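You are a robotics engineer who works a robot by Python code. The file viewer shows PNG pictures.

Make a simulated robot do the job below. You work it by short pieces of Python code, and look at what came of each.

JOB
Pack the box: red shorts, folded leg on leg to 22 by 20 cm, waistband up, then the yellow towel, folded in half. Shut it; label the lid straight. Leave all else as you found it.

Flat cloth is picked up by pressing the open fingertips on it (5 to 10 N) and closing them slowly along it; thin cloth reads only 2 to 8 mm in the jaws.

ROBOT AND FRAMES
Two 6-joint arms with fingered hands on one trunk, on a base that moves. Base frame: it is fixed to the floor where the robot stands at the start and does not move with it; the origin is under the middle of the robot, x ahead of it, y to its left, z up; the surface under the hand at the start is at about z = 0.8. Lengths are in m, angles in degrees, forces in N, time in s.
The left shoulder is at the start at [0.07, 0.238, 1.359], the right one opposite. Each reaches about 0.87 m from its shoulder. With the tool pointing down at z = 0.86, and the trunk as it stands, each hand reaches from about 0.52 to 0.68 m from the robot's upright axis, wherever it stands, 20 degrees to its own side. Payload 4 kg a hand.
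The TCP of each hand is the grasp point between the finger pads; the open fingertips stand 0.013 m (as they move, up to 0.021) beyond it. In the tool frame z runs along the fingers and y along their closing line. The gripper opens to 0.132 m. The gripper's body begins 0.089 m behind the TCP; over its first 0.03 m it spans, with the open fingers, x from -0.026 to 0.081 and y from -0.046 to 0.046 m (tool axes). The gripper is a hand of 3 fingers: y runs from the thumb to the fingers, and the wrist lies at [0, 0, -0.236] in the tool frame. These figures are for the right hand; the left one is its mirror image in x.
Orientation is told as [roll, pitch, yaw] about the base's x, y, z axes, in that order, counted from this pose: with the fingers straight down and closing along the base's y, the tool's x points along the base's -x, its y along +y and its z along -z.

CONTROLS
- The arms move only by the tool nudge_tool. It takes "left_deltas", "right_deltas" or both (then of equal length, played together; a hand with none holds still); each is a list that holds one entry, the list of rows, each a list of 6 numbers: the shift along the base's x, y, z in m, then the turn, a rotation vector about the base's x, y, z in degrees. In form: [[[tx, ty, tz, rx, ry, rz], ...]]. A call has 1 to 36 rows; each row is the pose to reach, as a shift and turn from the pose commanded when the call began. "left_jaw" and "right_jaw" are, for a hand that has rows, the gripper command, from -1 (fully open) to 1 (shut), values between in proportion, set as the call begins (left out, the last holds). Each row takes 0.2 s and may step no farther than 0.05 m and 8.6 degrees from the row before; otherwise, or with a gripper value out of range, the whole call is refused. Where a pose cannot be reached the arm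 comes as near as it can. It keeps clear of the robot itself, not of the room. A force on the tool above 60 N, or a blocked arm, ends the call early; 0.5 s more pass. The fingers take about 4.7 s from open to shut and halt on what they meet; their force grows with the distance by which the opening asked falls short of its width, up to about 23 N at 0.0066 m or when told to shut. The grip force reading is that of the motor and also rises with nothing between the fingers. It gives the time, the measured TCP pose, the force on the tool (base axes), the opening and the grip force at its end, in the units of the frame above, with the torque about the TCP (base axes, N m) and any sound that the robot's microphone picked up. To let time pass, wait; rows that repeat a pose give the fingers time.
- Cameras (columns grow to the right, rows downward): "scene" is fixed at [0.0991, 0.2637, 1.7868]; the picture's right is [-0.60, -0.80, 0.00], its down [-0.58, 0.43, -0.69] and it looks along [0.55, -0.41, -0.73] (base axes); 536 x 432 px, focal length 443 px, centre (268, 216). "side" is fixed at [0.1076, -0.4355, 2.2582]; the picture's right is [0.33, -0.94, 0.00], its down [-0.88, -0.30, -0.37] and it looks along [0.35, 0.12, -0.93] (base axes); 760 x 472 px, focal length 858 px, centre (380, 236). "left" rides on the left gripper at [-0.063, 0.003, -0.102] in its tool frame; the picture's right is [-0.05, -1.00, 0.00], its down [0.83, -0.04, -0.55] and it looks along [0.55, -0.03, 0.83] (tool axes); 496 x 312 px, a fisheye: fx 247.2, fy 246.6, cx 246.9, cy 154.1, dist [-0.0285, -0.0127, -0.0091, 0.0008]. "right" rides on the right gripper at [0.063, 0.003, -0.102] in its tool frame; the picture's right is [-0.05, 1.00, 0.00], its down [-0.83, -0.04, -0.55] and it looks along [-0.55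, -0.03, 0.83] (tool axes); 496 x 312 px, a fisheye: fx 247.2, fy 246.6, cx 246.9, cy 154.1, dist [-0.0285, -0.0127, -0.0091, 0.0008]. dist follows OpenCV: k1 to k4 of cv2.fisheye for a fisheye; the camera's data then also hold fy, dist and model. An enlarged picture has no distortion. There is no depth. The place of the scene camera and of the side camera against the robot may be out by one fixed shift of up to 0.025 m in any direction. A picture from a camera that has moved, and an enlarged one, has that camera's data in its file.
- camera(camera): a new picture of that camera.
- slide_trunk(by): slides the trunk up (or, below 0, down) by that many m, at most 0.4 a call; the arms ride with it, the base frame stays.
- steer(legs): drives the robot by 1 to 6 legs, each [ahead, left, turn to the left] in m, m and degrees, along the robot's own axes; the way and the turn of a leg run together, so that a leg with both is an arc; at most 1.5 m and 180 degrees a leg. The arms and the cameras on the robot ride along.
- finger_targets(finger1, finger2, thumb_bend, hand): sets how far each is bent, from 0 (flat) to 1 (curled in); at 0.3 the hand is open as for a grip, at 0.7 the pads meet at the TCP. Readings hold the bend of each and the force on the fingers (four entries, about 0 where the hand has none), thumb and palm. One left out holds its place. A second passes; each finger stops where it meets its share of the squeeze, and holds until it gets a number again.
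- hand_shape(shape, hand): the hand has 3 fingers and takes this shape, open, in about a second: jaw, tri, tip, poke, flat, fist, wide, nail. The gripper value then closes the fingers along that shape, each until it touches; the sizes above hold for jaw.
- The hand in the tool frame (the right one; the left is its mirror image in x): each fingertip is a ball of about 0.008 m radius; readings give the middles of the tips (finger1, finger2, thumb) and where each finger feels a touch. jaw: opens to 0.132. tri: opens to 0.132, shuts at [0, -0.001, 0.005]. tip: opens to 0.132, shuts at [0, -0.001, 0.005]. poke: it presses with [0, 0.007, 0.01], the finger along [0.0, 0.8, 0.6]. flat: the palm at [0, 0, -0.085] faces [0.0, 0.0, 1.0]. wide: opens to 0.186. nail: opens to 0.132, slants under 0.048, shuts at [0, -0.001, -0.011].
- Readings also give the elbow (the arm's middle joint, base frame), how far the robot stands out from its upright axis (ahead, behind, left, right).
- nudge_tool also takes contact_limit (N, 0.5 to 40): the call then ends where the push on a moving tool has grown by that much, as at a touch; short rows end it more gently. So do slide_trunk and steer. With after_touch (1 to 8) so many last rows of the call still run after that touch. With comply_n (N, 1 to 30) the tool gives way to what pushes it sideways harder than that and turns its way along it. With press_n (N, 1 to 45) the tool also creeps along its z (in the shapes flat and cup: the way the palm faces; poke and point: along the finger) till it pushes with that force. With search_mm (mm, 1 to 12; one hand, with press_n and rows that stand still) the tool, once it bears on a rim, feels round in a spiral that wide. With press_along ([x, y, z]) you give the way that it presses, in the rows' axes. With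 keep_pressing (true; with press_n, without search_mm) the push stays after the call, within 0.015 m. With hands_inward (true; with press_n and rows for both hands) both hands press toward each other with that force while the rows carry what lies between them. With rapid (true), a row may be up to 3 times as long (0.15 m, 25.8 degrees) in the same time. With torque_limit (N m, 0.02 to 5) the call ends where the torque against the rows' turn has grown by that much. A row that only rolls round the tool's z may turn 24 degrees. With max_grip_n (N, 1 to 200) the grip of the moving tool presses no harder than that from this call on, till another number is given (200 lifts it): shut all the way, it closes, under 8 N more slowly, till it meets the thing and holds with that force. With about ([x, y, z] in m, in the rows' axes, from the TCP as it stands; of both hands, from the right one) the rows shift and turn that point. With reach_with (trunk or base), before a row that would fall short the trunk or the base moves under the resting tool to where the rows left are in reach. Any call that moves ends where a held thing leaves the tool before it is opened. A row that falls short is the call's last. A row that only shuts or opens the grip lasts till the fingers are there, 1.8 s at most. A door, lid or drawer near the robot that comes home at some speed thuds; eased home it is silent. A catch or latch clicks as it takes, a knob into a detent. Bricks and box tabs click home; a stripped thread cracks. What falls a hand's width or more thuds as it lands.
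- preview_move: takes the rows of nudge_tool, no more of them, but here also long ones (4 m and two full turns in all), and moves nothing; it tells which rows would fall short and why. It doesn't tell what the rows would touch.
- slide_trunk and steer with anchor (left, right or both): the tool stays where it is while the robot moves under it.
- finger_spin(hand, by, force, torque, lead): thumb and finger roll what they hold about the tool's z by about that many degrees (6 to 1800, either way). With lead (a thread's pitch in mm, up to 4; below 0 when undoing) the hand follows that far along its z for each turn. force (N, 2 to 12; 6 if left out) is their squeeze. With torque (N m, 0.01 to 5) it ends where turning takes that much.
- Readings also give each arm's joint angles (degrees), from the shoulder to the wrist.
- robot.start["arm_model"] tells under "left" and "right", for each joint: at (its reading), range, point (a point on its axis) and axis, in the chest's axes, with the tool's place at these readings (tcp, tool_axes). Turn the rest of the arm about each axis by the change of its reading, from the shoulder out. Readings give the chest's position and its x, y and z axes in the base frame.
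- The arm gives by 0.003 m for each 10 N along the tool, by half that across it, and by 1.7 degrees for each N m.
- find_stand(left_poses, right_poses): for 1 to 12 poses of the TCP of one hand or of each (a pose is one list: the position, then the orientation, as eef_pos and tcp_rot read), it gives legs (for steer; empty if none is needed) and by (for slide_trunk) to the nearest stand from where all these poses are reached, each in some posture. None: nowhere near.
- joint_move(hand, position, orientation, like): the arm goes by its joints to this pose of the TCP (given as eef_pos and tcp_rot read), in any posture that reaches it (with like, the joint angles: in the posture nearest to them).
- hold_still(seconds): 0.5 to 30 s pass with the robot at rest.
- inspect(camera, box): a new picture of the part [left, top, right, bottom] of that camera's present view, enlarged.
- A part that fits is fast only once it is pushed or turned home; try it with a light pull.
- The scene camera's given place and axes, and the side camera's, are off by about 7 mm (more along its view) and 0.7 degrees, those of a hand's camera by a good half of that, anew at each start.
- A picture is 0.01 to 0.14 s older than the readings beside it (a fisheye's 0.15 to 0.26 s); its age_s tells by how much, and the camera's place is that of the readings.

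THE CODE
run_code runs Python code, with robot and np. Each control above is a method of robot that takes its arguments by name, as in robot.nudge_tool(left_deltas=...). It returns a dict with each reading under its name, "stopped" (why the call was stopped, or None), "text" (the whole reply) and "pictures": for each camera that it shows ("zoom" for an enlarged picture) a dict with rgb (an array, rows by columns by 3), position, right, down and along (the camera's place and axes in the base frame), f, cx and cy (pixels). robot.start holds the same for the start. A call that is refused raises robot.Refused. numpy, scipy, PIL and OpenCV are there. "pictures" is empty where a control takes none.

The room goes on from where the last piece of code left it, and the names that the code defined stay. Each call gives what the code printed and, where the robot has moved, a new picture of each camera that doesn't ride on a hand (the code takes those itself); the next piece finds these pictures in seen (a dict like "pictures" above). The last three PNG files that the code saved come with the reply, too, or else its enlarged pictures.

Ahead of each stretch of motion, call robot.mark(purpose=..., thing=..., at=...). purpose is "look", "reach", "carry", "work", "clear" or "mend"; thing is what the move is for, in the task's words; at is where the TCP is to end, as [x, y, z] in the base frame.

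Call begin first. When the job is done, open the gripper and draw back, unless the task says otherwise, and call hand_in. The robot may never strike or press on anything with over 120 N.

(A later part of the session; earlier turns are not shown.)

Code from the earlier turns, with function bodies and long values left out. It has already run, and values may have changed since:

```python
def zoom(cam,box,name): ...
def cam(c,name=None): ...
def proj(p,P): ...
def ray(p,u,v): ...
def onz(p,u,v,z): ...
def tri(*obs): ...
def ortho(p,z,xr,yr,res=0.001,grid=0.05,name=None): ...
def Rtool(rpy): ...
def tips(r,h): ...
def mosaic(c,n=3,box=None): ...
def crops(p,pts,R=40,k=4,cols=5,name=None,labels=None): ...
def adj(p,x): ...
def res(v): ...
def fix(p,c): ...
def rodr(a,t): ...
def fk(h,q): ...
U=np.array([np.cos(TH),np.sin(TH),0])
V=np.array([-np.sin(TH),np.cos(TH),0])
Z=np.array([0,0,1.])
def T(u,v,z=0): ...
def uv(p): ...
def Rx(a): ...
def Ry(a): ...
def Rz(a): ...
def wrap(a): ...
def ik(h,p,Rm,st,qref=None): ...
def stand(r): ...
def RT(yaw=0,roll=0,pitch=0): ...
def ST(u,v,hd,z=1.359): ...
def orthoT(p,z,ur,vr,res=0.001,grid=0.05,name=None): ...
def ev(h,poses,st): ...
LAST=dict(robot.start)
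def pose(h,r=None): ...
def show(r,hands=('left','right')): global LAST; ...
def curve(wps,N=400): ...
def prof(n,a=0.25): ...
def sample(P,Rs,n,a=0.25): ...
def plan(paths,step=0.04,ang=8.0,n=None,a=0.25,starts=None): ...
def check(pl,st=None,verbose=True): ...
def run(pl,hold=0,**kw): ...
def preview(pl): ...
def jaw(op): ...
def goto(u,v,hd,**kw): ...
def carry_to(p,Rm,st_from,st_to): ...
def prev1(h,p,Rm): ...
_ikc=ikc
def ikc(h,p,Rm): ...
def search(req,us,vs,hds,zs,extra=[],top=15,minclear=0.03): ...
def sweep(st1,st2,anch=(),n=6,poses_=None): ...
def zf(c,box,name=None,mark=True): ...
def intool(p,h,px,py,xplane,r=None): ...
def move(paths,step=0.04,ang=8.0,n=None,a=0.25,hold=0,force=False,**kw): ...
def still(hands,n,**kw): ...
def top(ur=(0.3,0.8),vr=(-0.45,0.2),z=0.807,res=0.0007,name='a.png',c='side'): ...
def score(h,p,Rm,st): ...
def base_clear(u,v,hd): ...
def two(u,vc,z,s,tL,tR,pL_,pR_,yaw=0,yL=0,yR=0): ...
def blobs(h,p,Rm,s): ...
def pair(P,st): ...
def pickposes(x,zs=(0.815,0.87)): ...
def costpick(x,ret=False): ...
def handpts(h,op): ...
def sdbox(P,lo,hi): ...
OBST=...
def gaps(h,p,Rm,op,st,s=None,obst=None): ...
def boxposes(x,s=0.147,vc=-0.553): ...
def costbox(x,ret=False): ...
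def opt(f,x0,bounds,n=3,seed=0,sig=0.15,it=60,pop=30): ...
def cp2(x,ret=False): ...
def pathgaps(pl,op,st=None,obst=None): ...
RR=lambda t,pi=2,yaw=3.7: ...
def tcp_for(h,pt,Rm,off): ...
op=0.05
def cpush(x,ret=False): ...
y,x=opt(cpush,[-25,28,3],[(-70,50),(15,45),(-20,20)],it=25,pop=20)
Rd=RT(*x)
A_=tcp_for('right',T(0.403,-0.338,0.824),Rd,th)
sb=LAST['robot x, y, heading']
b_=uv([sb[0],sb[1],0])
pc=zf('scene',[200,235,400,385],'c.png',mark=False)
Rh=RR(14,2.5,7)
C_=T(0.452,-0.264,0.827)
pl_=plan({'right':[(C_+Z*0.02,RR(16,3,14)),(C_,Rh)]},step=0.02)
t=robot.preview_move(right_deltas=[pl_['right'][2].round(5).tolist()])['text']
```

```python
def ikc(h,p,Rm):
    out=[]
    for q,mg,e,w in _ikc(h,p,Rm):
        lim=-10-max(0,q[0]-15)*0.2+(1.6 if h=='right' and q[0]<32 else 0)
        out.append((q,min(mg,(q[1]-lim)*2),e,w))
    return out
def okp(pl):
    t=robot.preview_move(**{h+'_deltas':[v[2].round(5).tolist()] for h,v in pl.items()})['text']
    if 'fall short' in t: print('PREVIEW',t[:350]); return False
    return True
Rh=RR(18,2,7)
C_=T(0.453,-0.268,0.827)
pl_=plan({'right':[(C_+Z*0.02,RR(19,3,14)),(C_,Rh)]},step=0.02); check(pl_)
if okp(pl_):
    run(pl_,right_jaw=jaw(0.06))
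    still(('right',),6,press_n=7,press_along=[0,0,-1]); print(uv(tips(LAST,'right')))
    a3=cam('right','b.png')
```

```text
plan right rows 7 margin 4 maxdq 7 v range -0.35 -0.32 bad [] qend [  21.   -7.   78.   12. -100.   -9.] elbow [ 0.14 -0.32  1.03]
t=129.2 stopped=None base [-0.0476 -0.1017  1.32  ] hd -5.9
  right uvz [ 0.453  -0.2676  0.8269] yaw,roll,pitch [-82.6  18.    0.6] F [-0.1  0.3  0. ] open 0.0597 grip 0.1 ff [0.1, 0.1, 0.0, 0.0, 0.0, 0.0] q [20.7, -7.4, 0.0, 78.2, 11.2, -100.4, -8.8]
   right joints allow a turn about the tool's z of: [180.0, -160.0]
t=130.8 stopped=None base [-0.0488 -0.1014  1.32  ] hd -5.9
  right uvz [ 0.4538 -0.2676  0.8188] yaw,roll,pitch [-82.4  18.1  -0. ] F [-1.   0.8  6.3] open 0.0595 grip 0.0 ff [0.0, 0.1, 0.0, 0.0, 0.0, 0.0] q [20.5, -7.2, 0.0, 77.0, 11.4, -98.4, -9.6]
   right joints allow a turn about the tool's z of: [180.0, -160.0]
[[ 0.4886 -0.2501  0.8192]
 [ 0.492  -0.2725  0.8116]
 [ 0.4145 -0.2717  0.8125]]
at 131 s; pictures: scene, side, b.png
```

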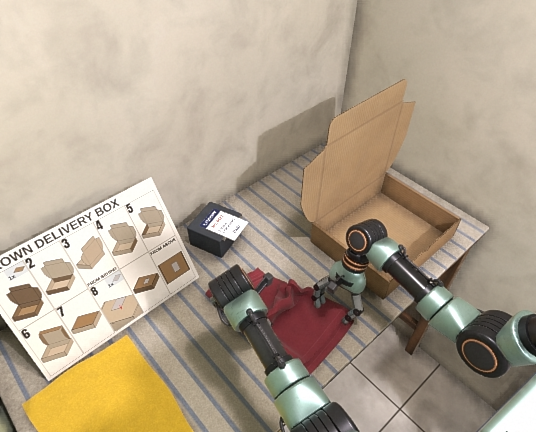

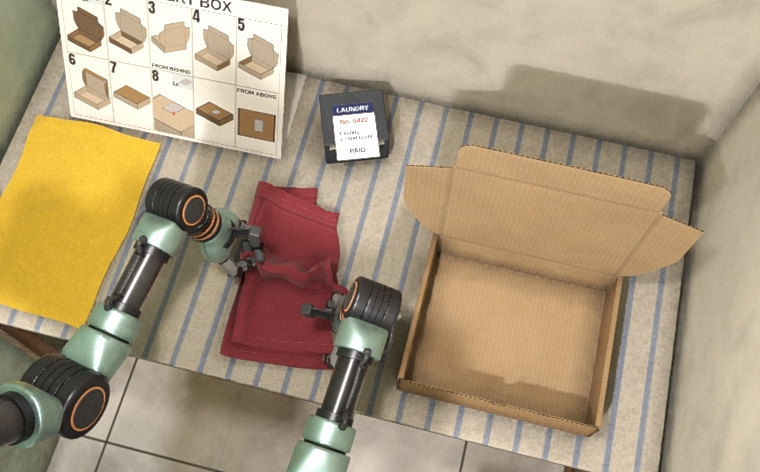

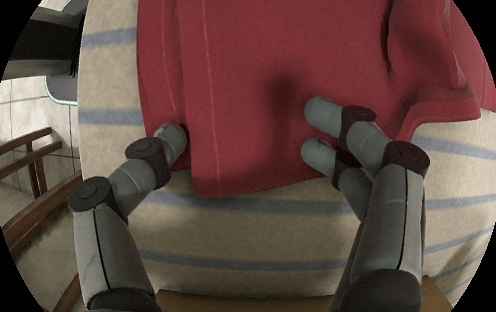

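```python
pl_=plan({'right':[(pose('right')[0]+U*0.024+V*0.003,pose('right')[1])]},n=12,a=0)
run(pl_,press_n=7,press_along=[0,0,-1],right_jaw=1); print(uv(tips(LAST,'right')))
a3=zoom('right',[110,70,390,270],'b.png'); pc=zf('scene',[200,235,400,385],'c.png',mark=False)
```

```text
t=133.7 stopped=None base [-0.0485 -0.1015  1.3199] hd -5.9
  right uvz [ 0.4775 -0.2646  0.8188] yaw,roll,pitch [-82.4  18.    0.4] F [-1.6  1.   5.6] open 0.0047 grip 23.1 ff [0.1, 0.0, 0.0, 0.0, 0.0, 0.0] q [25.4, -7.3, 0.0, 69.6, 11.5, -96.2, -9.3]
   right joints allow a turn about the tool's z of: [180.0, -160.0]
[[ 0.4854 -0.2508  0.8168]
 [ 0.4916 -0.2739  0.8121]
 [ 0.4711 -0.2647  0.8162]]
b.png (496, 496, 3) {'position': array([ 0.4918, -0.1944,  0.9351]), 'right': array([0.9862, 0.1646, 0.019 ]), 'down': array([ 0.1533, -0.9504,  0.2707]), 'along': array([ 0.0626, -0.264 , -0.9624]), 'f': 344.1, 'cx': 240.4, 'cy': 215.3, 'age_s': 0.222}
at 134 s; pictures: scene, side, b.png, c.png
```

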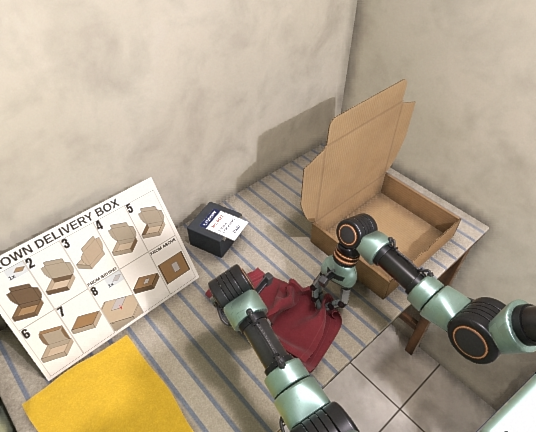

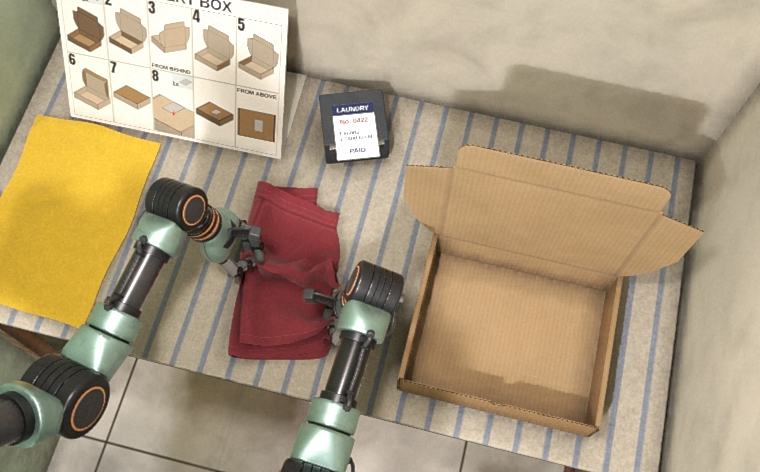

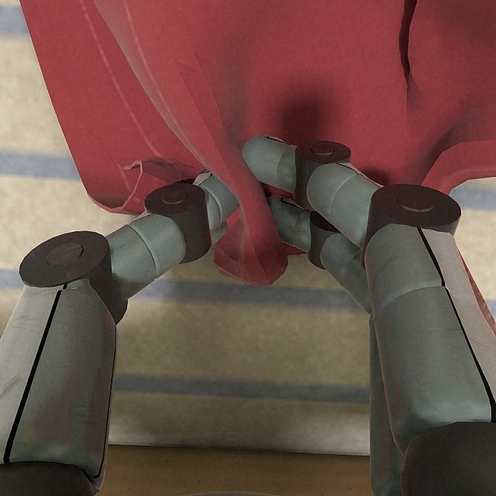

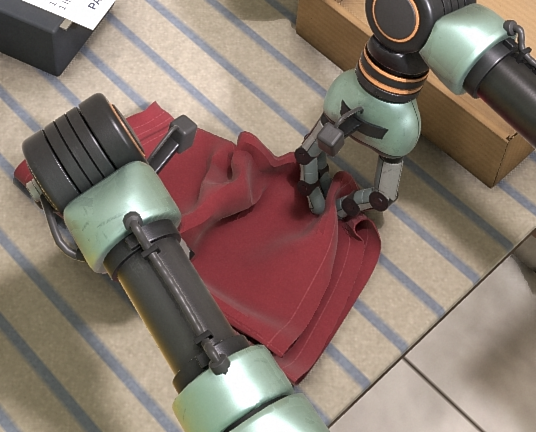

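```python
robot.mark(purpose='work',thing='red shorts, draw the legs over the table edge',at=T(0.22,-0.27,0.84).round(3).tolist())
P_,R_=pose('right')
pl_=plan({'right':[(P_+Z*0.014-U*0.006,R_),(T(0.445,-0.275,0.838),RR(21,2,5))]},step=0.012); check(pl_)
if okp(pl_): run(pl_)
a3=zoom('right',[90,50,390,270],'b.png'); pc=zf('scene',[200,235,400,385],'c.png',mark=False); p=top()
```

```text
plan right rows 6 margin 6 maxdq 3 v range -0.36 -0.32 bad [] qend [  19.   -5.   82.   17. -102.   -6.] elbow [ 0.13 -0.33  1.03]
t=135.4 stopped=None base [-0.0477 -0.1019  1.32  ] hd -5.9
  right uvz [ 0.4446 -0.2754  0.8355] yaw,roll,pitch [-84.7  21.   -0.2] F [ 0.9  1.5 -0.4] open 0.0046 grip 23.2 ff [0.1, 0.1, 0.0, 0.0, 0.0, 0.1] q [18.8, -4.7, 0.0, 82.1, 16.9, -101.8, -6.5]
   right joints allow a turn about the tool's z of: [170.0, -160.0]
b.png (496, 496, 3) {'position': array([ 0.4619, -0.214 ,  0.953 ]), 'right': array([0.992 , 0.1244, 0.0181]), 'down': array([ 0.1174, -0.9683,  0.2205]), 'along': array([ 0.0449, -0.2165, -0.9752]), 'f': 312.2, 'cx': 264.1, 'cy': 235.6, 'age_s': 0.219}
at 135 s; pictures: scene, side, b.png, c.png, a.png
```

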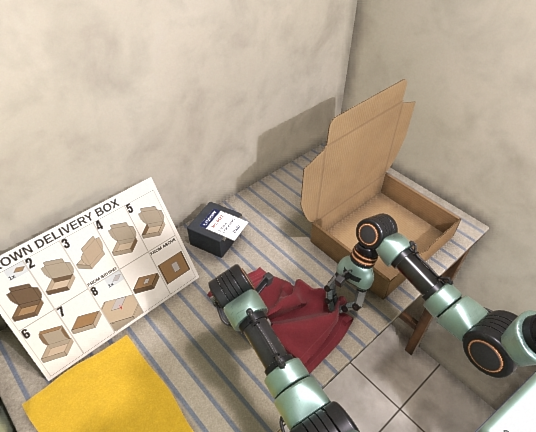

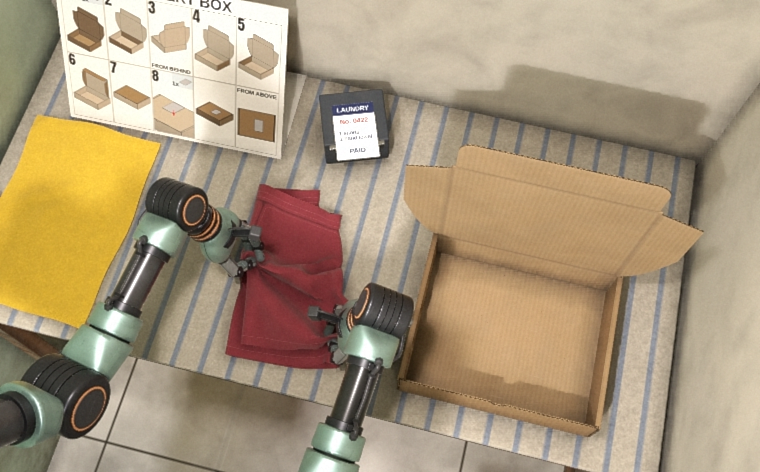

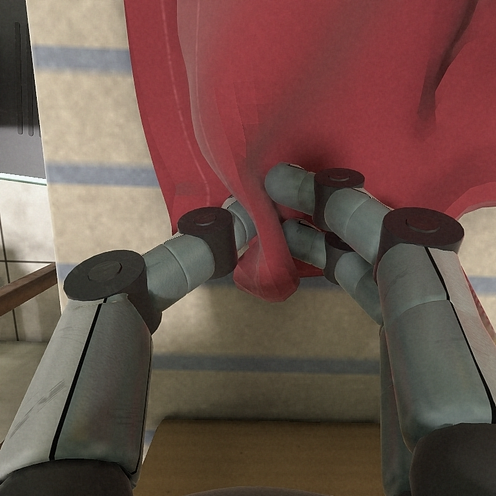

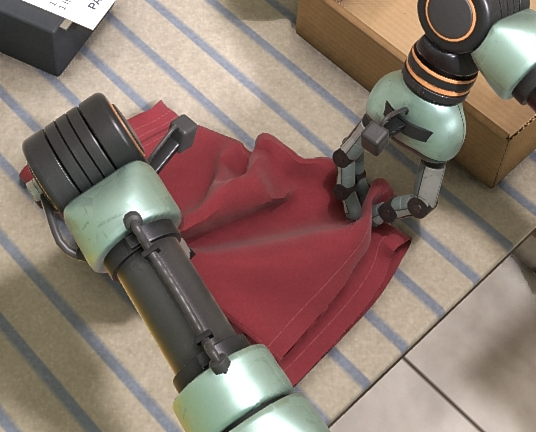

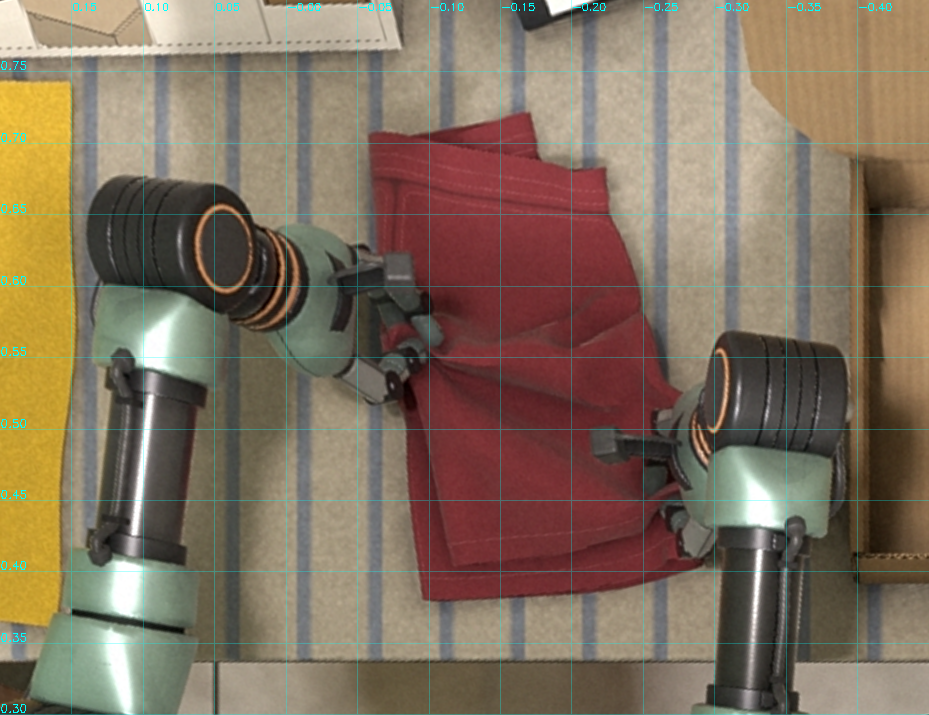

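```python
Rh=RR(18,6,5)
pl_=plan({'right':[(T(0.456,-0.272,0.822),Rh)]},step=0.008); check(pl_); run(pl_)
still(('right',),6,press_n=4,press_along=[0,0,-1]); print(uv(tips(LAST,'right')))
sb=LAST['robot x, y, heading']; b_=uv([sb[0],sb[1],0])
goto(b_[0]-0.05,b_[1],sb[2]-5)
pc=zf('scene',[200,235,400,405],'c.png',mark=False); p=top(ur=(0.25,0.75))
```

```text
plan right rows 3 margin 5 maxdq 2 v range -0.36 -0.32 bad [] qend [ 18.  -6.  81.  13. -96.  -8.] elbow [ 0.12 -0.32  1.03]
t=136.9 stopped=None base [-0.048  -0.1019  1.32  ] hd -5.9
  right uvz [ 0.4564 -0.2712  0.8211] yaw,roll,pitch [-85.1  18.5  -4.4] F [-0.5  0.   0.7] open 0.0046 grip 22.7 ff [0.0, 0.0, 0.0, 0.0, 0.0, 0.0] q [17.6, -6.7, 0.0, 81.4, 12.5, -95.9, -8.2]
   right joints allow a turn about the tool's z of: [180.0, -160.0]
t=138.4 stopped=None base [-0.0483 -0.1019  1.32  ] hd -5.9
  right uvz [ 0.4563 -0.2711  0.8189] yaw,roll,pitch [-85.   18.5  -4.4] F [-0.5 -0.1  2.5] open 0.0046 grip 23.4 ff [0.0, 0.0, 0.0, 0.0, 0.0, 0.1] q [17.6, -6.6, 0.0, 81.0, 12.5, -95.4, -8.4]
   right joints allow a turn about the tool's z of: [180.0, -160.0]
[[ 0.465  -0.2576  0.8177]
 [ 0.4704 -0.2809  0.8131]
 [ 0.4502 -0.2709  0.8158]]
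t=140.0 stopped=None base [-0.0978 -0.1017  1.32  ] hd -6.1
  left uvz [ 0.4933 -0.1001  0.8539] yaw,roll,pitch [-86.  -20.   -4.3] F [-0.4 -0.3  0.1] open 0.0009 grip 23.3 ff [0.0, 0.0, 0.1, 0.0, 0.0, 0.1] q [29.0, -11.9, 0.0, 69.0, 8.3, -90.3, 15.1]
  right uvz [ 0.407  -0.271   0.8181] yaw,roll,pitch [-85.   18.5  -4.4] F [-1.5  0.5  4.3] open 0.0047 grip 22.4 ff [0.1, 0.1, 0.0, 0.0, 0.0, 0.1] q [17.7, -6.6, 0.0, 80.8, 12.6, -95.3, -8.4]
at 140 s; pictures: scene, side, c.png, a.png
```

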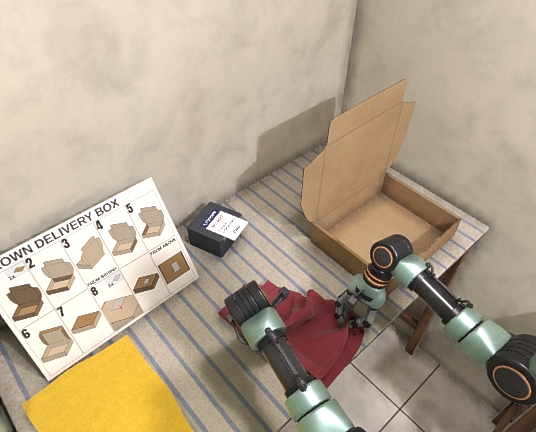

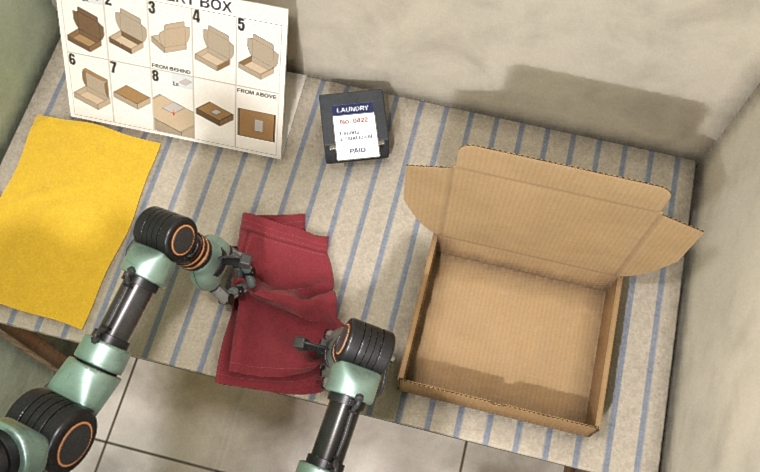

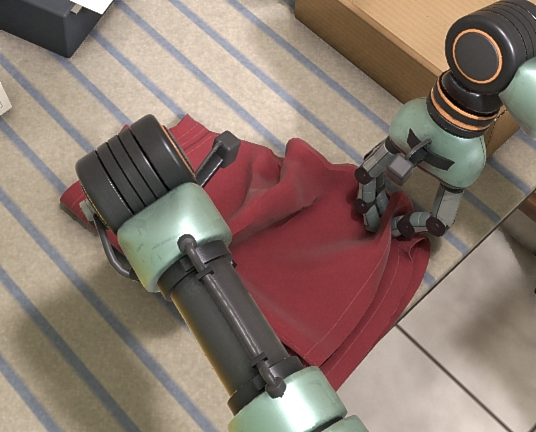

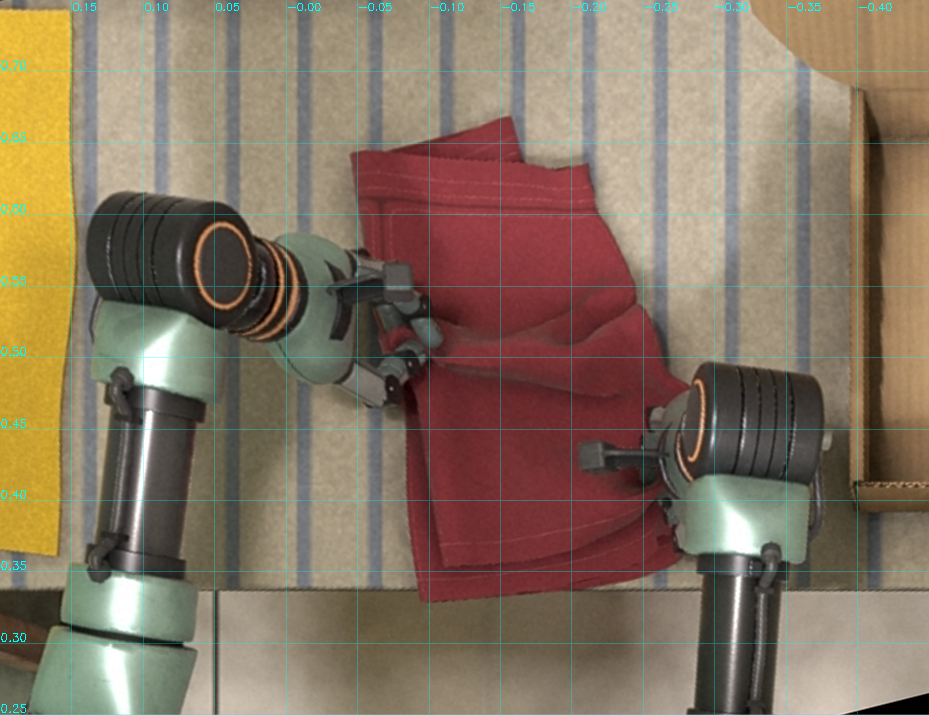

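```python
PL,RL=pose('left'); PR,Rr_=pose('right')
pl_=plan({'left':[(PL-U*0.034-Z*0.012,Rz(-2)@Rz(3.7)@RT(-90,-27,-3))],'right':[(PR-U*0.068-V*0.004-Z*0.0008,RR(24,6,3))]},step=0.012); check(pl_)
if okp(pl_):
    run(pl_); print(uv(tips(LAST,'right')))
    pc=zf('scene',[200,255,400,425],'c.png',mark=False); p=top(ur=(0.25,0.75)); a3=cam('right','b.png')
```

```text
plan left rows 8 margin 2 maxdq 1 v range -0.02 0.06 bad [] qend [ 22. -10.  76.  17. -90.  11.] elbow [0.13 0.06 1.04]
 plan right rows 8 margin 5 maxdq 3 v range -0.37 -0.32 bad [] qend [  6.  -2.  95.  23. -98.  -7.] elbow [ 0.01 -0.34  1.  ]
t=142.2 stopped=None base [-0.0982 -0.1014  1.32  ] hd -6.1
  left uvz [ 0.4587 -0.1001  0.8417] yaw,roll,pitch [-88.  -26.8  -3.7] F [-1.4 -1.2  0.2] open 0.0009 grip 22.8 ff [0.1, 0.0, 0.0, 0.0, 0.0, 0.0] q [21.5, -10.0, 0.0, 76.7, 16.6, -90.3, 11.4]
  right uvz [ 0.3396 -0.2742  0.8189] yaw,roll,pitch [-86.7  24.   -4.7] F [2.1 2.4 2.2] open 0.0046 grip 22.9 ff [0.1, 0.0, 0.0, 0.0, 0.0, 0.0] q [5.7, -2.6, 0.0, 95.3, 22.0, -98.1, -6.4]
   left joints allow a turn about the tool's z of: [180.0, -160.0] | right joints allow a turn about the tool's z of: [170.0, -160.0]
[[ 0.3485 -0.2609  0.8189]
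 [ 0.3535 -0.2837  0.8121]
 [ 0.3334 -0.2737  0.8159]]
at 143 s; pictures: scene, side, c.png, a.png, b.png
```

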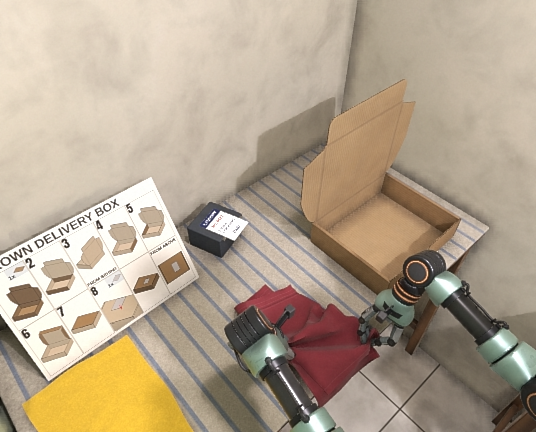

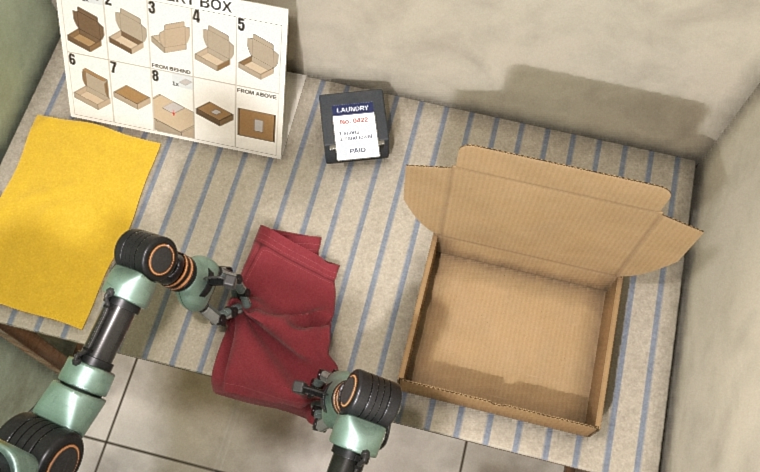

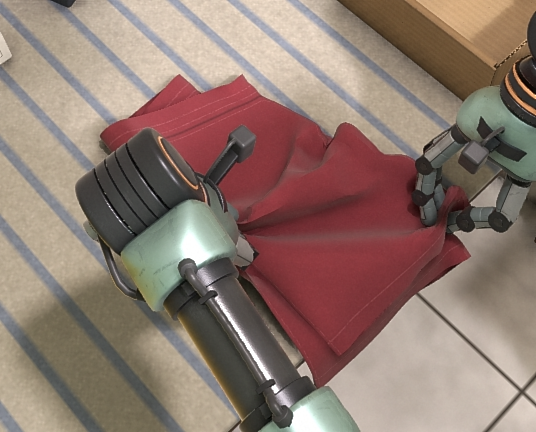

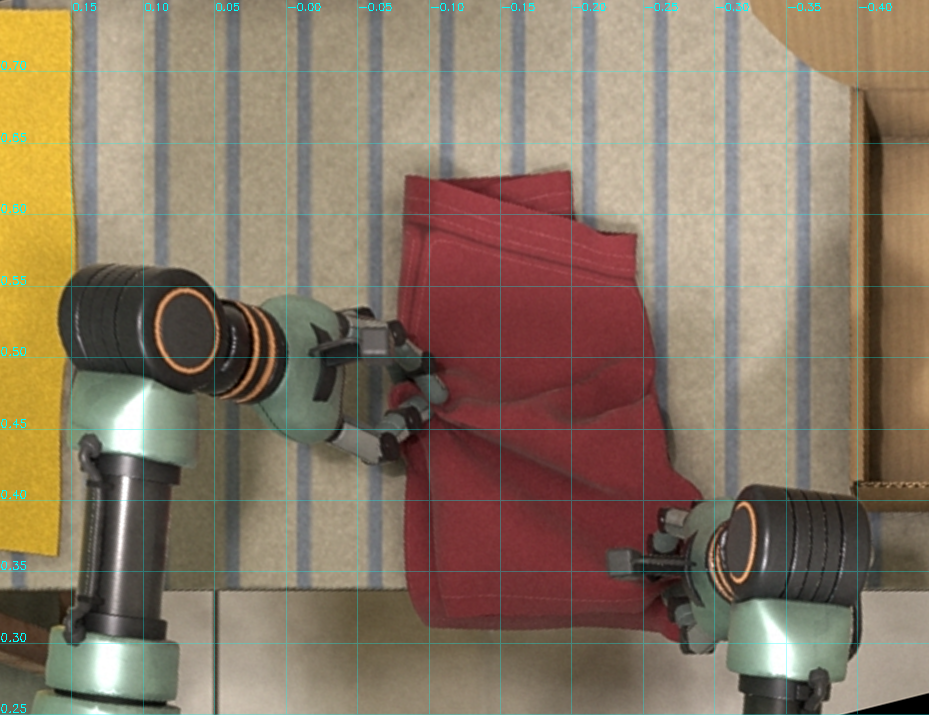

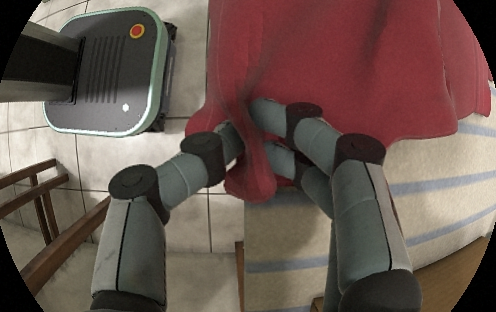

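```python
robot.mark(purpose='clear',thing='red shorts',at=T(0.36,-0.19,0.89).round(3).tolist())
PL,RL=pose('left'); PR,Rr_=pose('right')
move({'left':[(PL-Z*0.012-V*0.004,RL)],'right':[(PR+Z*0.007,Rr_)]},step=0.006,force=True)
still(('left','right'),7,left_jaw=jaw(0.05),right_jaw=jaw(0.045))
PL,RL=pose('left'); PR,Rr_=pose('right')
pl_=plan({'left':[(PL+Z*0.05+V*0.025,RT(-90,-30,-8))],'right':[(PR+Z*0.045-V*0.025,RT(-90,27,-14))]},step=0.02); check(pl_)
if okp(pl_): run(pl_)
pc=zf('scene',[200,255,400,425],'c.png',mark=False); p=top(ur=(0.25,0.75)); a3=cam('right','b.png')
```

```text
plan left rows 3 margin 3 maxdq 1 v range 0.00 0.06 bad [] qend [ 22. -10.  74.  17. -88.  11.] elbow [0.13 0.06 1.04]
 plan right rows 3 margin 11 maxdq 1 v range -0.37 -0.34 bad [] qend [  6.  -3.  96.  22. -99.  -6.] elbow [ 0.01 -0.34  1.  ]
t=143.7 stopped=None base [-0.0982 -0.1015  1.32  ] hd -6.1
  left uvz [ 0.4587 -0.1038  0.8305] yaw,roll,pitch [-88.  -26.7  -3.7] F [-1.1 -0.   0.7] open 0.0009 grip 22.9 ff [0.1, 0.0, 0.1, 0.1, 0.0, 0.1] q [21.5, -10.2, 0.0, 74.5, 16.3, -88.2, 10.9]
  right uvz [ 0.3388 -0.2745  0.8247] yaw,roll,pitch [-86.7  24.1  -4.7] F [ 0.4  1.3 -0.3] open 0.0046 grip 22.8 ff [0.0, 0.0, 0.0, 0.0, 0.0, 0.1] q [5.7, -2.6, 0.0, 96.4, 22.2, -99.2, -6.0]
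   left joints allow a turn about the tool's z of: [180.0, -160.0] | right joints allow a turn about the tool's z of: [170.0, -160.0]
t=146.1 stopped=None base [-0.0981 -0.1017  1.32  ] hd -6.1
  left uvz [ 0.4585 -0.1041  0.8297] yaw,roll,pitch [-88.  -26.7  -3.7] F [-0.6  0.3  0.5] open 0.0502 grip 0.0 ff [0.0, 0.1, 0.0, 0.0, 0.0, 0.1] q [21.4, -10.2, 0.0, 74.4, 16.3, -88.1, 10.8]
  right uvz [ 0.3388 -0.2747  0.8247] yaw,roll,pitch [-86.8  24.1  -4.6] F [-0.5  0.5  0. ] open 0.046 grip 0.0 ff [0.0, 0.1, 0.1, 0.1, 0.0, 0.0] q [5.7, -2.5, 0.0, 96.3, 22.2, -99.2, -6.0]
   left joints allow a turn about the tool's z of: [180.0, -160.0] | right joints allow a turn about the tool's z of: [170.0, -160.0]
 plan left rows 4 margin 3 maxdq 4 v range 0.01 0.08 bad [] qend [ 19.  -6.  87.  23. -93.   9.] elbow [0.12 0.08 1.03]
 plan right rows 4 margin 14 maxdq 4 v range -0.41 -0.34 bad [] qend [  2.   5. 107.  34. -96.  -2.] elbow [-0.02 -0.38  1.  ]
t=147.7 stopped=None base [-0.0982 -0.1018  1.32  ] hd -6.1
  left uvz [ 0.4585 -0.0796  0.88  ] yaw,roll,pitch [-90.2 -30.1  -7.8] F [-0.5  0.1  0.6] open 0.0502 grip 0.0 ff [0.1, 0.0, 0.0, 0.0, 0.0, 0.1] q [18.5, -6.5, 0.0, 87.0, 22.7, -93.5, 9.1]
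  right uvz [ 0.3389 -0.3004  0.8696] yaw,roll,pitch [-89.9  27.1 -14. ] F [0.  0.4 0.1] open 0.046 grip 0.1 ff [0.0, 0.0, 0.0, 0.0, 0.0, 0.1] q [1.6, 5.8, 0.0, 107.2, 34.3, -95.9, -1.6]
   left joints allow a turn about the tool's z of: [180.0, -160.0] | right joints allow a turn about the tool's z of: [170.0, -170.0]
at 148 s; pictures: scene, side, c.png, a.png, b.png
```

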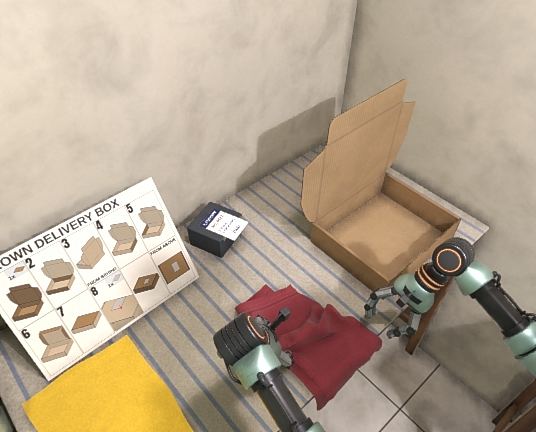

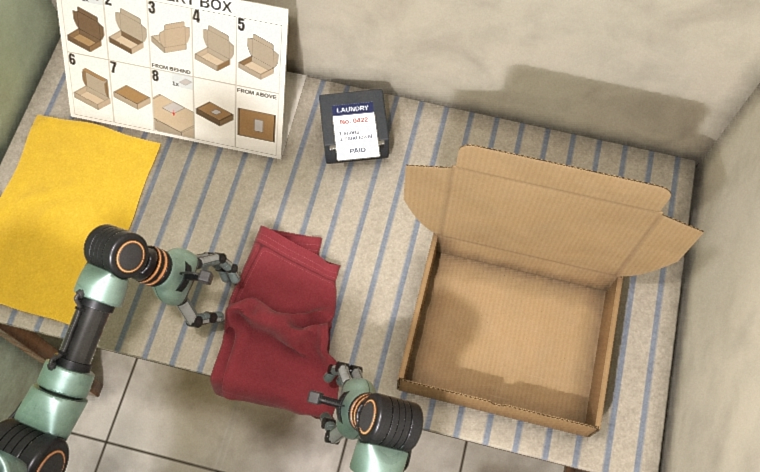

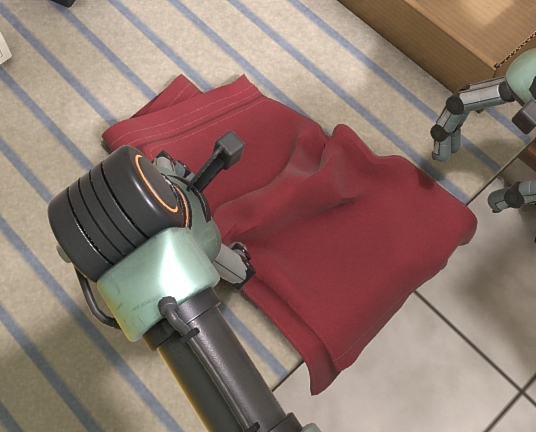

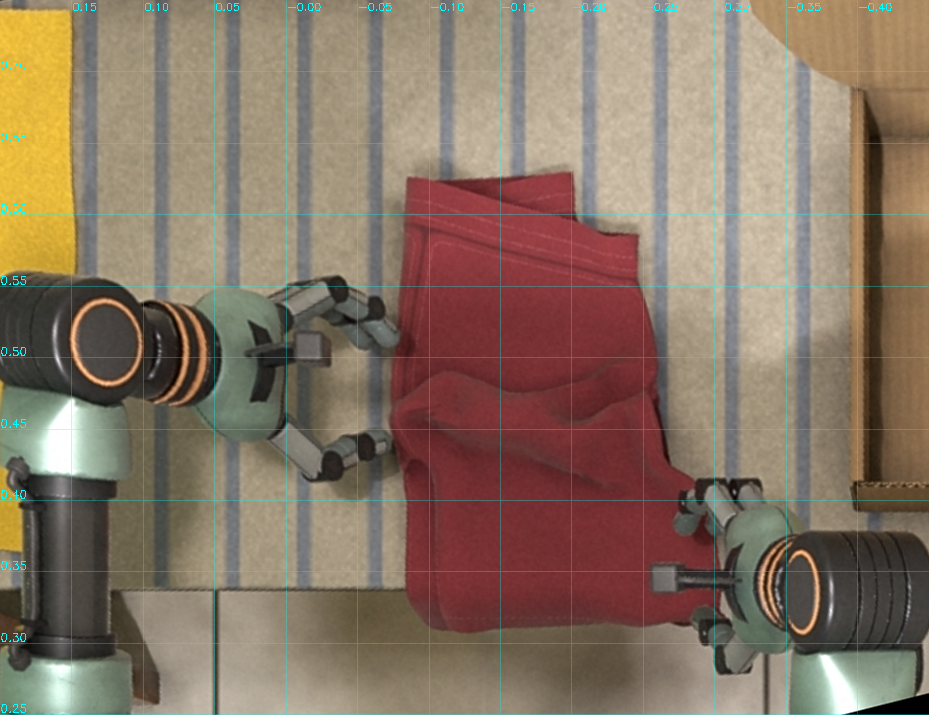

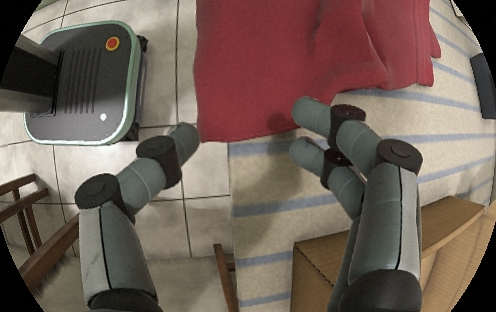

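```python
pc=zf('scene',[290,320,400,420],'c.png',mark=False); ps=zf('side',[200,340,350,430],'a.png',mark=False); al=cam('left','b.png')
```

```text
at 148 s; pictures: c.png, a.png, b.png
```

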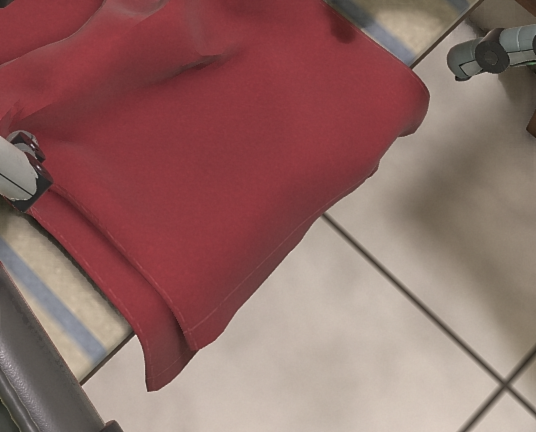

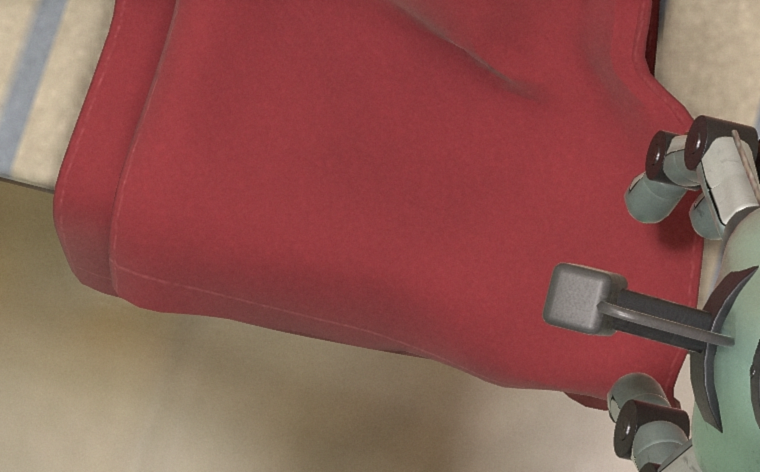

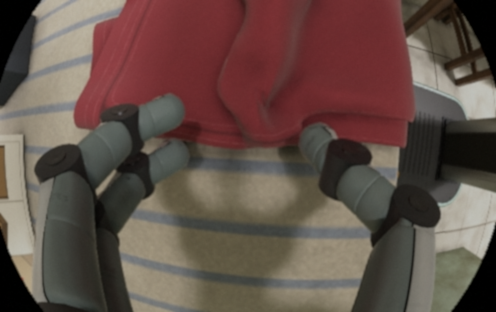

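```python
for n_,a_,b_ in[('low in',(148,390),(76,280)),('top in',(198,351),(113,293)),('out',(415,131),(680,410)),('out2',(398,138),(565,395))]:
    X,e=tri((pc,*a_),(ps,*b_)); print(n_,uv(X),np.round(e,4))
print('table edge',uv(onz(ps,30,183,0.803)),uv(onz(pc,110,360,0.803)),uv(onz(pc,440,45,0.803)))
def hp(u,v,z,yaw,roll,pitch):
    "closing along u, fingers far; pitch>0 points away from the robot; roll>0 wrist to the right"
    return (T(u,v,z),Rz(yaw)@RT(-90,roll,-pitch))
def layposes(x,s=0.17,vc=-0.564):
    u,v,hd,z,tL,tR,pL_,pR_,yL,yR=x
    return [{'left':hp(0.595,vc+s/2,zz,yL,-tL,pL_),'right':hp(0.595,vc-s/2,zz,yR,tR,pR_)} for zz in(0.835,)]
def costlay(x,ret=False):
    st=ST(*x[:4]); sc=[]
    for P in layposes(x): sc+=pair(P,st)+[min(gaps(h,*P[h],0.03,st).values())*1000 for h in P]
    if ret: return np.round(sc),base_clear(*x[:3]),[[ik(h,*P[h],st)['q'].round(0) for h in P] for P in layposes(x)]
    sc=np.array(sc)
    return np.sqrt((np.maximum(0,9-sc)**2).sum())+max(0,0.04-base_clear(*x[:3]))*2000+0.04*np.abs(x[4:6]).sum()+0.06*np.abs(x[6:8]).sum()+0.04*np.abs(x[8:]).sum()
BB=[(-0.1,0.25),(-0.35,0.0),(-55,-20),(1.15,1.45),(0,40),(0,30),(0,45),(0,55),(-20,20),(-20,20)]
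for x0 in([0.05,-0.14,-45,1.2,25,10,15,30,0,0],[0.15,-0.22,-42,1.3,32,15,15,25,0,0]):
    y,x=opt(costlay,x0,BB,it=70); print(round(y,1),x.round(2),costlay(x,True))
```

```text
low in [ 0.3217 -0.0856  0.7461] [0.0013 0.0013]
top in [ 0.3131 -0.1078  0.7816] [0.0003 0.0003]
out [ 0.3234 -0.303   0.7564] [0.0029 0.0029]
out2 [ 0.3149 -0.2686  0.8011] [0.0005 0.0005]
table edge [ 0.3389 -0.0738  0.803 ] [ 0.3352 -0.0634  0.803 ] [ 0.3353 -0.3303  0.803 ]
8.2 [  0.02  -0.12 -45.3    1.15  35.14   0.4   20.36  44.78   3.16  -1.53] (array([ 9.,  8., 30.,  7.,  7.]), np.float64(0.04040095573639539), [[array([ 25.,  -8.,  97.,   2., -83.,  43.]), array([ 61., -15.,  30.,  19., -54., -39.])]])
9.0 [  0.04  -0.12 -46.69   1.16  39.18   1.32  15.25  44.     7.85   2.21] (array([ 9.,  9., 38.,  6.,  7.]), np.float64(0.04126474539526871), [[array([ 20.,  -6., 102.,   6., -82.,  50.]), array([ 60., -14.,  31.,  23., -58., -46.])]])
at 148 s; pictures: none, as the robot has not moved
```

```python
OBST['table']=((0.337,-0.85,0.765),(0.96,0.44,0.80))
vL,vR=-0.132,-0.282
def hemposes(x):
    tL,tR=x[4:6]
    return [{'left':hp(0.334,vL,0.767,0,-tL,50),'right':hp(0.30,vR,0.76,0,tR,70)},
            {'left':hp(0.322,vL,0.725,0,-tL,88),'right':hp(0.322,vR,0.735,0,tR,88)},
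            {'left':hp(0.295,vL,0.80,0,-tL,70),'right':hp(0.295,vR,0.80,0,tR,70)},
            {'left':hp(0.30,vL,0.87,0,-tL,40),'right':hp(0.30,vR,0.87,0,tR,45)}]
def costhem(x,ret=False):
    st=ST(*x[:4]); sc=np.array(sum([pair(P,st) for P in hemposes(x)],[]))
    if ret: return np.round(sc).reshape(4,-1),base_clear(*x[:3]),[[ik(h,*P[h],st)['q'].round(0) for h in P] for P in hemposes(x)]
    return np.sqrt((np.maximum(0,12-sc)**2).sum())+max(0,0.05-base_clear(*x[:3]))*2000+0.08*x[4:6].sum()-4*x[0]
y,xh=opt(costhem,[-0.35,-0.14,-6,1.2,20,20],[(-0.5,-0.2),(-0.25,0.05),(-25,5),(1.05,1.35),(10,35),(10,35)],it=45); print(y,xh.round(3),costhem(xh,True))
z=zoom('right',[0,40,150,200],'a.png')
```

```text
6.029440521328459 [-0.484 -0.112 -6.489  1.053 34.363 16.79 ] (array([[18., 13., 41.],
       [17., 12., 33.],
       [12., 12., 32.],
       [17., 15., 33.]]), np.float64(0.10806710113478024), [[array([ 51.,  -5.,  47.,  32., -50., -17.]), array([ 36.,  -8.,  63.,  29., -35., -31.])], [array([ 39.,  -5.,  39., -73.,  25.,  67.]), array([ 42.,  -6.,  37., -68.,  20.,  62.])], [array([ 34.,  -7.,  73.,  34., -43., -29.]), array([ 36.,  -8.,  70.,  24., -42., -26.])], [array([ 56.,  -6.,  61.,  25., -75.,   0.]), array([ 58.,  -8.,  58.,  14., -73.,  -7.])]])
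a.png (496, 496, 3) {'position': array([ 0.3371, -0.2627,  0.9858]), 'right': array([0.9747, 0.0413, 0.2197]), 'down': array([ 0.0189, -0.9944,  0.1034]), 'along': array([ 0.2227, -0.0967, -0.9701]), 'f': 199.0, 'cx': 426.6, 'cy': 426.6, 'age_s': 0.228}
at 148 s; pictures: a.png
```

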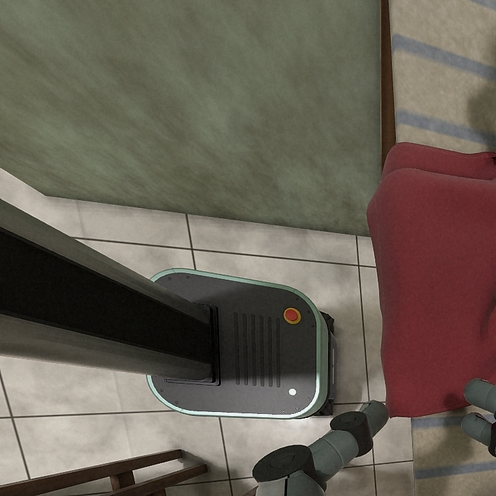

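```python
def hemposes(x):
    tL,tR=x[4:6]
    return [{'left':hp(0.334,vL,0.767,0,-tL,50),'right':hp(0.29,vR,0.77,0,tR,65)},
            {'left':hp(0.325,vL,0.73,0,-tL,76),'right':hp(0.325,vR,0.742,0,tR,76)},
            {'left':hp(0.29,vL,0.80,0,-tL,65),'right':hp(0.29,vR,0.80,0,tR,65)},
            {'left':hp(0.30,vL,0.87,0,-tL,40),'right':hp(0.30,vR,0.87,0,tR,45)}]
def costhem(x,ret=False):
    st=ST(*x[:4]); sc=np.array(sum([pair(P,st) for P in hemposes(x)],[]))
    if ret: return np.round(sc).reshape(4,-1),base_clear(*x[:3]),[[ik(h,*P[h],st)['q'].round(0) for h in P] for P in hemposes(x)]
    return np.sqrt((np.maximum(0,9-sc)**2).sum())+max(0,0.05-base_clear(*x[:3]))*2000+0.08*x[4:6].sum()+0.05*max(x[4:6])-10*x[0]-6*x[3]
y,xh=opt(costhem,[-0.35,-0.14,-6,1.2,20,20],[(-0.5,-0.2),(-0.25,0.05),(-25,5),(1.05,1.35),(10,35),(10,35)],it=45); print(y,xh.round(3),costhem(xh,True))
```

```text
2.6368495276847916 [-0.297 -0.172 -3.927  1.283 35.    35.   ] (array([[13., 12., 50.],
       [13., 13., 47.],
       [10., 11., 47.],
       [ 9.,  9., 47.]]), np.float64(0.05584964223831629), [[array([ 12.,  -4.,  68.,  48., -41., -40.]), array([  6.,  -3.,  68.,  75., -39., -76.])], [array([ 15.,  -3.,  40., -59.,  35.,  52.]), array([ 21.,  -2.,  35., -67.,  41.,  58.])], [array([ -1.,  -5.,  82.,  62., -34., -61.]), array([  4.,  -3.,  76.,  68., -41., -67.])], [array([  9.,  -5.,  95.,  31., -67., -13.]), array([ 11.,  -4.,  90.,  38., -65., -24.])]])
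at 148 s; pictures: none, as the robot has not moved
```

```python
for zc in(1.32,1.27,1.22):
    f=lambda x:costhem(np.r_[x,zc,32,24]); y,x=opt(f,[-0.3,-0.17,-4],[(-0.5,-0.2),(-0.2,0.05),(-20,8)],it=20,pop=20); print(zc,x.round(3),costhem(np.r_[x,zc,32,24],True)[:2])
```

```text
1.32 [-0.273 -0.142 -6.373] (array([[ 7.,  6., 45.],
       [ 7.,  8., 38.],
       [ 3.,  5., 37.],
       [ 0., -0., 37.]]), np.float64(0.07833732535976728))
1.27 [-0.342 -0.146 -4.892] (array([[ 9.,  6., 45.],
       [ 7., 10., 38.],
       [ 3.,  5., 37.],
       [ 3.,  3., 37.]]), np.float64(0.07914774926876589))
1.22 [-0.395 -0.139 -5.024] (array([[14.,  8., 45.],
       [ 9.,  8., 38.],
       [ 4.,  7., 37.],
       [ 9., 10., 37.]]), np.float64(0.08527501265455811))
at 148 s; pictures: none, as the robot has not moved
```

```python
robot.mark(purpose='reach',thing='red shorts, both hems at the table edge',at=T(0.295,-0.207,0.80).round(3).tolist())
goto(-0.33,-0.135,-6.5)
sb=stand(LAST)
def ch(x,ret=False):
    st=sb[:3]+(x[0],); sc=np.array(sum([pair(P,st) for P in hemposes(np.r_[0,0,0,0,x[1:]])],[]))
    if ret: return sc.round().reshape(4,-1)
    return np.sqrt((np.maximum(0,8-sc)**2).sum())+0.08*x[1:].sum()-6*x[0]
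y,x=opt(ch,[1.27,34,27],[(1.15,1.32),(20,42),(15,38)],it=20,pop=20); print(x,ch(x,True)); zc,tL,tR=x
dz=LAST['chest position'][2]-zc
pl_=plan({'left':[hp(0.30,vL,0.80+dz,0,-tL,50)],'right':[hp(0.26,vR,0.785+dz,0,tR,65)]},step=0.035); check(pl_); pathgaps(pl_,0.11); print(okp(pl_))
```

```text
t=150.1 stopped=None base [-0.3241 -0.1362  1.32  ] hd -6.5
  left uvz [ 0.2332 -0.1172  0.8802] yaw,roll,pitch [-90.5 -30.2  -8. ] F [-0.6  0.2  0.6] open 0.0502 grip 0.2 ff [0.0, 0.0, 0.1, 0.0, 0.1, 0.0] q [18.4, -6.5, 0.0, 87.2, 22.7, -93.3, 9.0]
  right uvz [ 0.1119 -0.3372  0.8695] yaw,roll,pitch [-90.3  27.  -14.2] F [ 0.   0.3 -0.2] open 0.046 grip 0.1 ff [0.1, 0.1, 0.0, 0.0, 0.0, 0.0] q [1.6, 5.8, 0.0, 107.1, 34.3, -95.9, -1.7]
[ 1.2689 37.0091 29.5993] [[13. 11. 50.]
 [14.  9. 47.]
 [ 8. 10. 47.]
 [ 8.  8. 47.]]
 plan left rows 9 margin 7 maxdq 7 v range 0.00 0.05 bad [] qend [  9.  -5.  80.  41. -46. -30.] elbow [-0.16  0.05  1.01]
 plan right rows 9 margin 11 maxdq 13 v range -0.44 -0.37 bad [] qend [  4.  -3.  77.  64. -39. -64.] elbow [-0.23 -0.37  1.  ]
  gaps left {}
  gaps right {'sidetab': 0.028}
True
at 150 s; pictures: scene, side
```

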